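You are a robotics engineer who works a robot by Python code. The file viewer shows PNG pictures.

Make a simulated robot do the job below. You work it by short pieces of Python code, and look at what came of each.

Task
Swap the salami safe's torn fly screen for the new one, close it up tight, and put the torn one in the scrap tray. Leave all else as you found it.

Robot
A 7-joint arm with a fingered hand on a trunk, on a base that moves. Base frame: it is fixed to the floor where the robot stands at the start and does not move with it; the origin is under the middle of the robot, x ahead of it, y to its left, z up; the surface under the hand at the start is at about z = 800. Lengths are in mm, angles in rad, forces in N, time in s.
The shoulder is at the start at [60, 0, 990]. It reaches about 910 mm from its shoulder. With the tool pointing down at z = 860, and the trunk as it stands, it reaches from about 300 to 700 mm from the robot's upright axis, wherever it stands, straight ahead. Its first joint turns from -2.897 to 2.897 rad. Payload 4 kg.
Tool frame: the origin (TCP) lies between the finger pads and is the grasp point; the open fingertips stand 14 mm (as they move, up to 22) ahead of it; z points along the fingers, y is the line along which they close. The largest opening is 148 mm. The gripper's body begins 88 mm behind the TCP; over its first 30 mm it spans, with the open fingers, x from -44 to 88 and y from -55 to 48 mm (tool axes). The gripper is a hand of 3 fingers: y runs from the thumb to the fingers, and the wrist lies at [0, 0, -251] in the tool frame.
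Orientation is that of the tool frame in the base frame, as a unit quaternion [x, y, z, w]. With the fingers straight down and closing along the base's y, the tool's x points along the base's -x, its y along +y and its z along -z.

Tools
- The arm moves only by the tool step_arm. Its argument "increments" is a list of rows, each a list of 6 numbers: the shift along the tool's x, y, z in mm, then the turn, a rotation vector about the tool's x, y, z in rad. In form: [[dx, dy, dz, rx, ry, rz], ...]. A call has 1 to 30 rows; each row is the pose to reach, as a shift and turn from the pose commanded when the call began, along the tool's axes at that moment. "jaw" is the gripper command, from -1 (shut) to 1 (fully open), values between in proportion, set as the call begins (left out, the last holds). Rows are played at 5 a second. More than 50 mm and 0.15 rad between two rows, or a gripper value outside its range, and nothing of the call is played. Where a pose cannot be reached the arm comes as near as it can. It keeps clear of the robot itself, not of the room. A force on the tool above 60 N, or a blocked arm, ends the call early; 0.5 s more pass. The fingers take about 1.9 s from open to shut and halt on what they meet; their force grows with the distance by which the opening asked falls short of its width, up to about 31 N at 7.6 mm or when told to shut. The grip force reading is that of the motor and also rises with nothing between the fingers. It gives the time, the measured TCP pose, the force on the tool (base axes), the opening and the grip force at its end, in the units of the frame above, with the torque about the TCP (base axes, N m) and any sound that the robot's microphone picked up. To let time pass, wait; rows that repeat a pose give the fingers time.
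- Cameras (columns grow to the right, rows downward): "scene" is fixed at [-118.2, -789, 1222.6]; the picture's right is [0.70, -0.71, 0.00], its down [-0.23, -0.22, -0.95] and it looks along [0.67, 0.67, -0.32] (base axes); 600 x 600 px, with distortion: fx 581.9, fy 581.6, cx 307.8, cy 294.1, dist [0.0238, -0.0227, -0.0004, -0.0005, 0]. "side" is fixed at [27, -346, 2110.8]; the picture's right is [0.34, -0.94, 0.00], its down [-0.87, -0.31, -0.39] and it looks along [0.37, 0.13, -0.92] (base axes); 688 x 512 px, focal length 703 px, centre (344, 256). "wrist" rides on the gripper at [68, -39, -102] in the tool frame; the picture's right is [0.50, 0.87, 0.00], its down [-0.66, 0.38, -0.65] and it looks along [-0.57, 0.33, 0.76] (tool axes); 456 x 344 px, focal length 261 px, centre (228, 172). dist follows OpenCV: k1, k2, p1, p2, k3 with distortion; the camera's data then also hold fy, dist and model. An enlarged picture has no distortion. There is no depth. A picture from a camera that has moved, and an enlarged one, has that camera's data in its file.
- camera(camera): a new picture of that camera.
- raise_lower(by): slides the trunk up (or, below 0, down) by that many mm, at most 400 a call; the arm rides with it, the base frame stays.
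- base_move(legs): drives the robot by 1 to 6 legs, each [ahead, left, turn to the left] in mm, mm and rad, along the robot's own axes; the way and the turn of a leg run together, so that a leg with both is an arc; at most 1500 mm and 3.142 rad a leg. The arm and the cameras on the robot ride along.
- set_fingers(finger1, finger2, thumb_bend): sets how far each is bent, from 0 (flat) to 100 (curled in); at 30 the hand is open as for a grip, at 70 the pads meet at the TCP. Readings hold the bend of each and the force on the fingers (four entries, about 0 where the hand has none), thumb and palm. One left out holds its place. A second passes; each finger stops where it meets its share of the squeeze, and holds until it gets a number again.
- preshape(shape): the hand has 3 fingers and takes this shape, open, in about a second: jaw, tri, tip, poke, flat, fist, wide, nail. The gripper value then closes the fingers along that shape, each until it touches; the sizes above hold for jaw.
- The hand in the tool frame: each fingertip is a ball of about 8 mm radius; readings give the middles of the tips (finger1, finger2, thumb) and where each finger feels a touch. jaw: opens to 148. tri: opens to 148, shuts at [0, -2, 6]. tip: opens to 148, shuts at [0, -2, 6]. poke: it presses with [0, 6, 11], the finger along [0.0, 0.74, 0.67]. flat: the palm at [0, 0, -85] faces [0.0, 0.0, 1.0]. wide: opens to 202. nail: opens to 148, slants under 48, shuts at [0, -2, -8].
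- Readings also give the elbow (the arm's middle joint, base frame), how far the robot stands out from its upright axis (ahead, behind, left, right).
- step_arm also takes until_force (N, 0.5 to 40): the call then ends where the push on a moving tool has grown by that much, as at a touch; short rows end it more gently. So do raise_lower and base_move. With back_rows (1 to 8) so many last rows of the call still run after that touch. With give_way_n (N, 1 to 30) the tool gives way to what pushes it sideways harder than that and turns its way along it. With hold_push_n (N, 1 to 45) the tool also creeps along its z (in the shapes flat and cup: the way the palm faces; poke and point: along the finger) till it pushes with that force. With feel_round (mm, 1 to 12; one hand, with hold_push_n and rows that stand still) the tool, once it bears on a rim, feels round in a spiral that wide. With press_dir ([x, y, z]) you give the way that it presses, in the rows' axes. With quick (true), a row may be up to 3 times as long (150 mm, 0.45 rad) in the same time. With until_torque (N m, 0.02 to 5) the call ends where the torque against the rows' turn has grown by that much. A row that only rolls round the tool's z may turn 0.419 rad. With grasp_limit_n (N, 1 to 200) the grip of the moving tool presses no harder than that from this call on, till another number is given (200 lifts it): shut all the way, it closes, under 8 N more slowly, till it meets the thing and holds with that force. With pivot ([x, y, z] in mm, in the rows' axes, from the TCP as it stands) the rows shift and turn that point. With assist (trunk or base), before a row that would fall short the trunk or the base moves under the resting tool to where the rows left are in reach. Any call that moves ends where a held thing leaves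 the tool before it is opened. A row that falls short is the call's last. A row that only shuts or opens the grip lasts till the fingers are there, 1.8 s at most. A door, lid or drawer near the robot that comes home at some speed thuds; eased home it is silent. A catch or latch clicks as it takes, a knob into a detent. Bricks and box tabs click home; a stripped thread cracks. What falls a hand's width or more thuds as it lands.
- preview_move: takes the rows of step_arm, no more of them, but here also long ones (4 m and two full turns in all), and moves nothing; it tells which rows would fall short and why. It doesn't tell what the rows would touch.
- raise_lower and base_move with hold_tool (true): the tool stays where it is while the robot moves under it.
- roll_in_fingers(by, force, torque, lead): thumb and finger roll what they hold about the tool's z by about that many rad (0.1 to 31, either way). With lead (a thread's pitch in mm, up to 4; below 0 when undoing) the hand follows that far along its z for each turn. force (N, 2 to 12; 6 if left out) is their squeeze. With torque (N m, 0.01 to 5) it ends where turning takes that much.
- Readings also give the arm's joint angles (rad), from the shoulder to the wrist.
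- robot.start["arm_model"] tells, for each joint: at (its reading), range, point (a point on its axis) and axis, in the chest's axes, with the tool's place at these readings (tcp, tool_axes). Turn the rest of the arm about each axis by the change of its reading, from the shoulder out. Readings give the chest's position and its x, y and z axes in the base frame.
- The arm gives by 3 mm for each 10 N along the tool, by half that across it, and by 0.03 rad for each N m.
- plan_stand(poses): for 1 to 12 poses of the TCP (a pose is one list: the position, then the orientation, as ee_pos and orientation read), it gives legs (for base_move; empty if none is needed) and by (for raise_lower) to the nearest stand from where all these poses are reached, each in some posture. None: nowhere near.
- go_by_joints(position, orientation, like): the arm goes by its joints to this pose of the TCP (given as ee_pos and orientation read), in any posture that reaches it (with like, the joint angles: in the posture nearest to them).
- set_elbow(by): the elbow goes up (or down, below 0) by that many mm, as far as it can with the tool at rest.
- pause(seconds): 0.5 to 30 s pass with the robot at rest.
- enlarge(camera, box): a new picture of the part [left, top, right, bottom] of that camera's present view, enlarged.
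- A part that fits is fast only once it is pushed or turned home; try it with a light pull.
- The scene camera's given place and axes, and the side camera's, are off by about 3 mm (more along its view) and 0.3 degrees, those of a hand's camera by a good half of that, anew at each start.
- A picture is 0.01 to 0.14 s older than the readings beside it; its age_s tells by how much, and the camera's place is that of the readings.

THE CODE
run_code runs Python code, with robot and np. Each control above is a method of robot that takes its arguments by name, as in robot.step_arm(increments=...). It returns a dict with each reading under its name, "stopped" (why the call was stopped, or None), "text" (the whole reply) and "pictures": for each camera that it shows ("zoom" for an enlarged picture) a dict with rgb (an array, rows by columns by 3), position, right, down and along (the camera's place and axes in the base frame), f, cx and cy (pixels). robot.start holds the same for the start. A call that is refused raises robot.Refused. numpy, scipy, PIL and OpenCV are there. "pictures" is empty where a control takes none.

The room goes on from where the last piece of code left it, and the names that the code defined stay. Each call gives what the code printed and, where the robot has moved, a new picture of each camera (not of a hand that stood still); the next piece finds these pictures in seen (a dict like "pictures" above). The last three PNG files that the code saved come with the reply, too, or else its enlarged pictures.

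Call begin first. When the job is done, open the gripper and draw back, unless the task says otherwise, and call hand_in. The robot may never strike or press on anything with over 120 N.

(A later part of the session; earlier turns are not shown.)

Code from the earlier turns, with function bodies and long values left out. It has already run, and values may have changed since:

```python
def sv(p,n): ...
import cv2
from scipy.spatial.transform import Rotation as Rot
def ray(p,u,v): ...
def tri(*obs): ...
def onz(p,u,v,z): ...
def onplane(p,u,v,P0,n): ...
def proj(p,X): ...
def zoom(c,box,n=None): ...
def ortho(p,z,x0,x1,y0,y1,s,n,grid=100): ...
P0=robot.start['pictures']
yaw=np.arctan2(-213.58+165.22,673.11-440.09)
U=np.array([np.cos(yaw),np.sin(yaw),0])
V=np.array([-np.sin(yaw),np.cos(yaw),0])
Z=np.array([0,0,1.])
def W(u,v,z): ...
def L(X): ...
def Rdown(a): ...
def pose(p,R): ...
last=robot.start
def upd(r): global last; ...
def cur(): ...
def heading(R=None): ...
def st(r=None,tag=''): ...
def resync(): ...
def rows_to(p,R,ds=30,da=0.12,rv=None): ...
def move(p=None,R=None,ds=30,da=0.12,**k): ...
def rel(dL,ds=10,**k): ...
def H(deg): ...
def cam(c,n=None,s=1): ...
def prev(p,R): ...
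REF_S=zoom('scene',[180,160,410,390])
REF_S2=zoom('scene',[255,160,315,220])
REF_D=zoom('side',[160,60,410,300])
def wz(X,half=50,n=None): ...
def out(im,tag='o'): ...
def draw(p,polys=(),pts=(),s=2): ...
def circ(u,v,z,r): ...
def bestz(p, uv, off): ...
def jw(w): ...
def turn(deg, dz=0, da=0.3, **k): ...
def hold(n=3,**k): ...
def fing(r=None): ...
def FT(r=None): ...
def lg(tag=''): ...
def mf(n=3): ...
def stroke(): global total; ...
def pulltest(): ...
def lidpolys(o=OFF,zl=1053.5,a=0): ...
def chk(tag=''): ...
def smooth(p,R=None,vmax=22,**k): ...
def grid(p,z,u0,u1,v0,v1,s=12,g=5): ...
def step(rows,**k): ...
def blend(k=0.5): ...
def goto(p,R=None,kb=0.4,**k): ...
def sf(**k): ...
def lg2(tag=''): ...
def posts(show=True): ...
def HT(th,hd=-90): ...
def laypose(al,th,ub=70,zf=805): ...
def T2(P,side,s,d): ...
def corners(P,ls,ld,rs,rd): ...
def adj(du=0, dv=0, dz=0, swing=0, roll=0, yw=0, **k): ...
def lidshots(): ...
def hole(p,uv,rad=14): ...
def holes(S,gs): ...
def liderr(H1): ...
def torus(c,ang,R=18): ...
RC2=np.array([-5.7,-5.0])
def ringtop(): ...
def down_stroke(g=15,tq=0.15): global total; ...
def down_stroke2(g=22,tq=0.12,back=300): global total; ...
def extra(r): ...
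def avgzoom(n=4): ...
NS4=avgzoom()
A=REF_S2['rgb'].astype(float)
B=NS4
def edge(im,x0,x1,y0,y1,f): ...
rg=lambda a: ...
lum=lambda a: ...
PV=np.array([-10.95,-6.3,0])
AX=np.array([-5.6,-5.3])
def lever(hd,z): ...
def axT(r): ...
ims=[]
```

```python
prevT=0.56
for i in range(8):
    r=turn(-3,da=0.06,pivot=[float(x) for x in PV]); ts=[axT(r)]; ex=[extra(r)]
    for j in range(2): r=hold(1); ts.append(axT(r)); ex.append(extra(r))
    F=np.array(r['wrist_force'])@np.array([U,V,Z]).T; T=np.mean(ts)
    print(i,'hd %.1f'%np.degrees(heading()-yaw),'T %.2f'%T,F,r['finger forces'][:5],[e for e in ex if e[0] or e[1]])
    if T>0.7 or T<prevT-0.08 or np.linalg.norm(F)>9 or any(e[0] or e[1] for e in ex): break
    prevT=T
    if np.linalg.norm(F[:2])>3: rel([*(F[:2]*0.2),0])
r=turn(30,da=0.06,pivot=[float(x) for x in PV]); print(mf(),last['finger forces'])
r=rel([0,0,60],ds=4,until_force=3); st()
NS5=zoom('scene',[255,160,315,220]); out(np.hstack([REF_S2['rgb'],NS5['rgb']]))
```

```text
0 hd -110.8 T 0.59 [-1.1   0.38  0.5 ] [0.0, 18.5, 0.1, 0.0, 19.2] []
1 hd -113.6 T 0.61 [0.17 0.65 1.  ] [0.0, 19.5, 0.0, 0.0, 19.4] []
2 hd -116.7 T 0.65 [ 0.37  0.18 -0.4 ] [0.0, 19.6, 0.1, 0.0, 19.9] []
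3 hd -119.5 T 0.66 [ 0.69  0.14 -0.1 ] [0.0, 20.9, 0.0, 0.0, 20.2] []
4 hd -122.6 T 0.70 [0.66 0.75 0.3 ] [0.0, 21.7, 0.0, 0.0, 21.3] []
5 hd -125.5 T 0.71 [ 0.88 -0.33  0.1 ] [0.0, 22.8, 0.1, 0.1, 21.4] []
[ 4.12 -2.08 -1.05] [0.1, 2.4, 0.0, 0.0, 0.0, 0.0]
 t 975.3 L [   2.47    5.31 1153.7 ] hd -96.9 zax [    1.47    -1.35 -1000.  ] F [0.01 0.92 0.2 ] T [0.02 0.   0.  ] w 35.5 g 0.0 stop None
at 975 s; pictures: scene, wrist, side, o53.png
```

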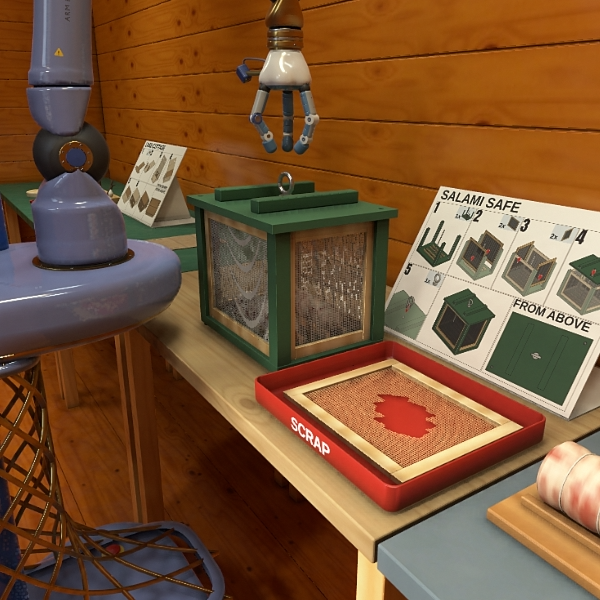

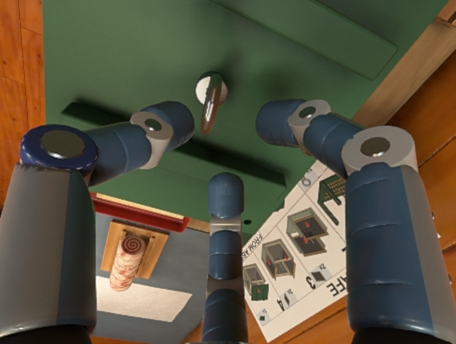

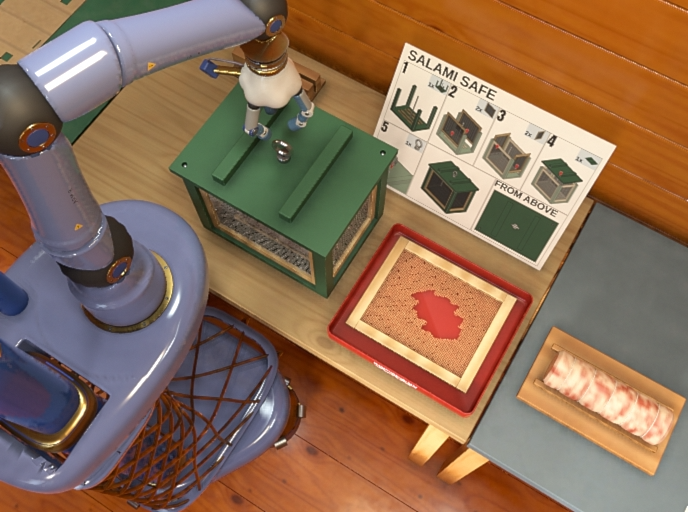

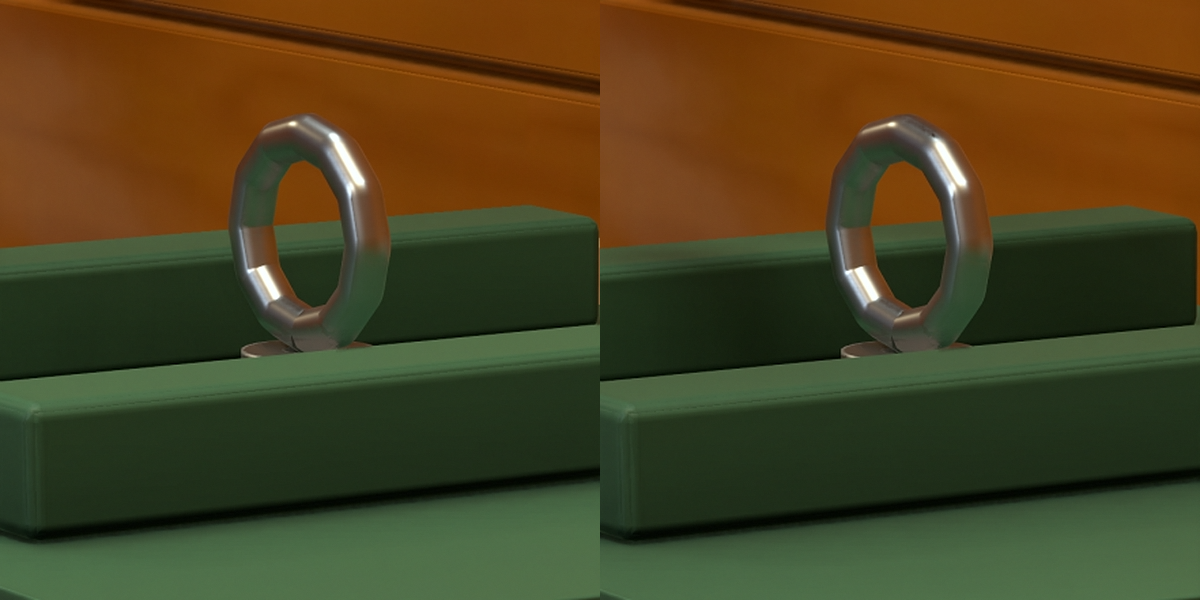

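```python
move(W(0,60,1260),H(-30),ds=20,jaw=1)
r=upd(robot.base_move(legs=[[-200,0,0]])); resync(); print(r['stopped'],L(r['ee_pos']),r['width'])
FS=zoom('scene',[180,160,410,390]); out(np.hstack([REF_S['rgb'],FS['rgb']]))
FD=cam('side'); out(np.hstack([P0['side']['rgb'],FD['rgb']]))
LS=lidshots(); out(np.hstack([REF_D['rgb'],LS[2]['rgb']])); H2=holes(LS,[(103,130),(456,191),(129,222),(553,197)]); liderr(H2)
```

```text
None [-199.6   60.2 1259.6] 147.5
(np.float64(102.5), np.float64(130.0)) (np.float64(455.0), np.float64(192.5)) (np.float64(129.5), np.float64(223.0)) (np.float64(553.0), np.float64(197.0))
[-101.19  139.49 1047.54] [1.7, 1.7] [ 101.29 -141.66 1045.87] [1.8, 1.8]
FL [-0.5   0.02  0.02] BR [-0.54 -0.04 -0.21] ctr [-0.52 -0.01 -0.09] yaw -0.011729049647257479
at 980 s; pictures: scene, wrist, side, o54.png, o55.png, o56.png
```

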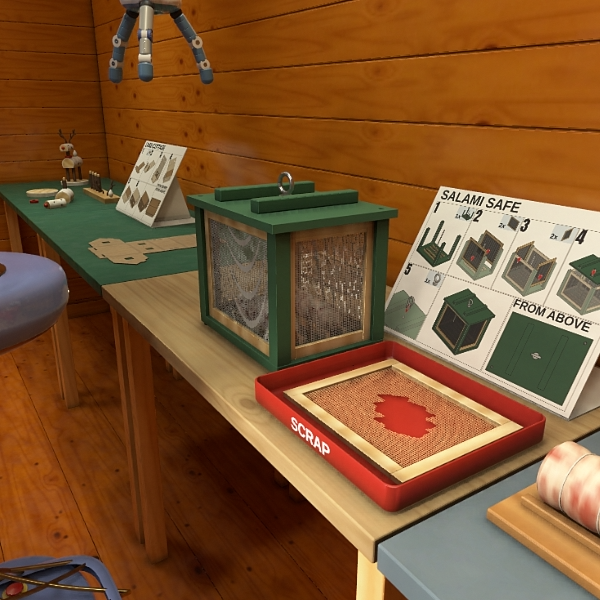

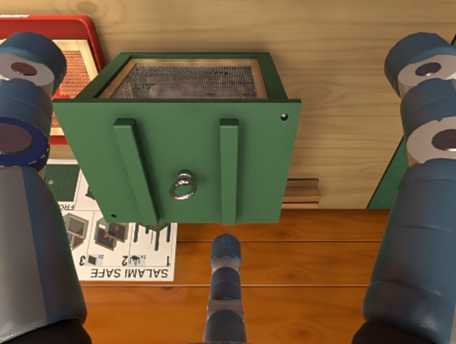

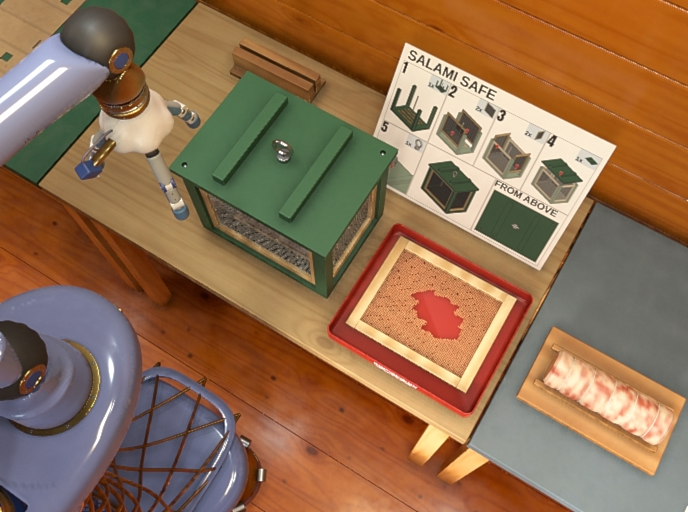

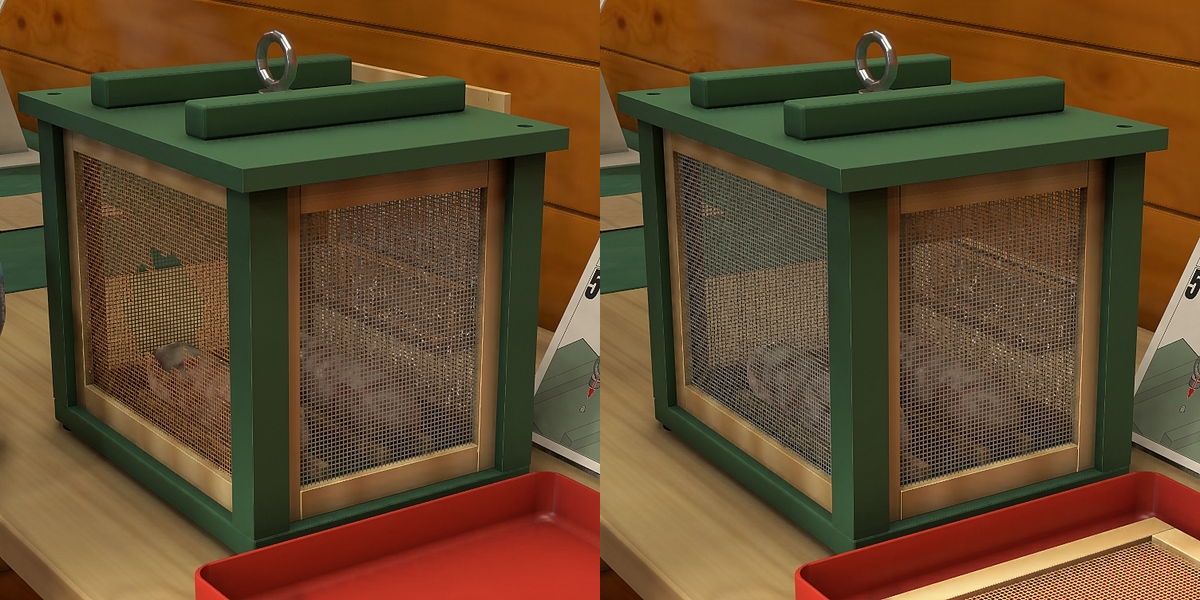

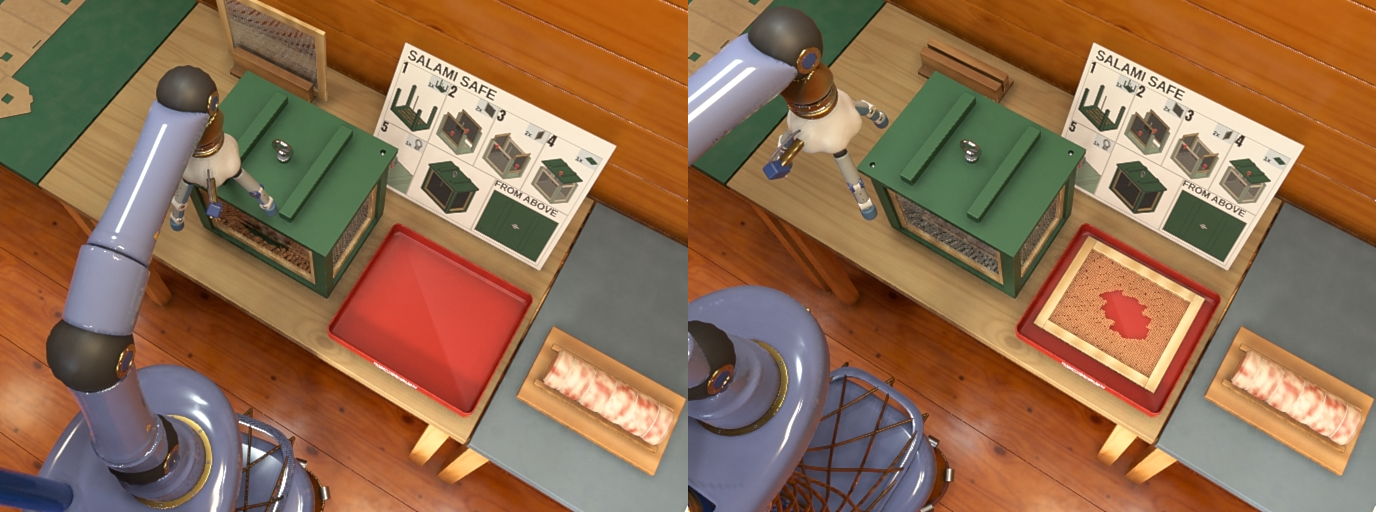

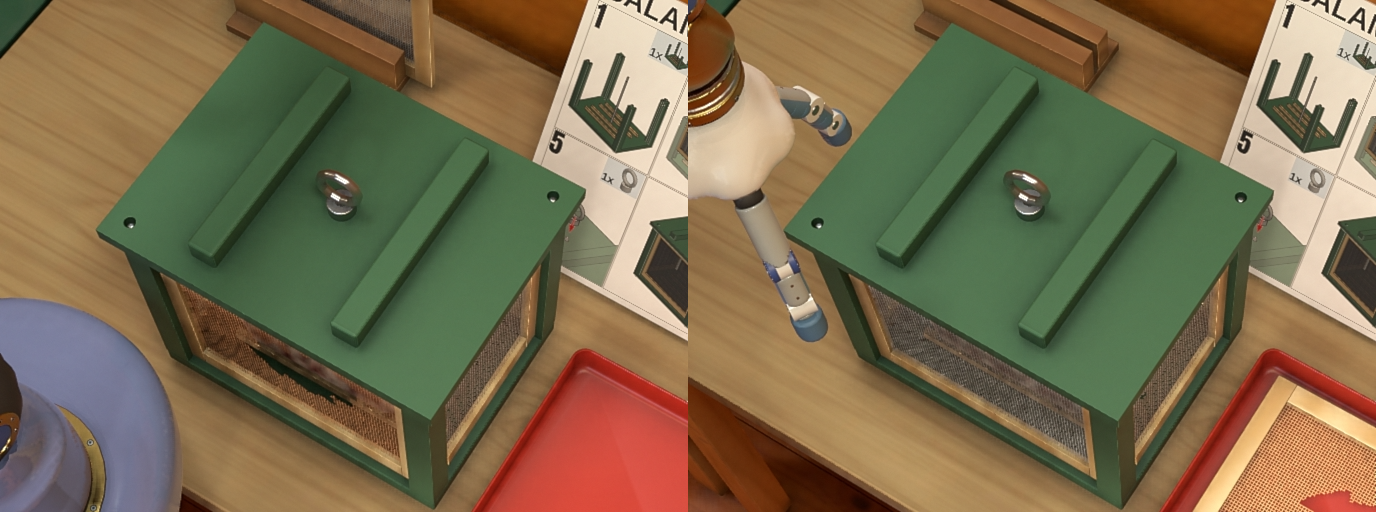

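Request:
hand_in()

```text
Handed in.
```

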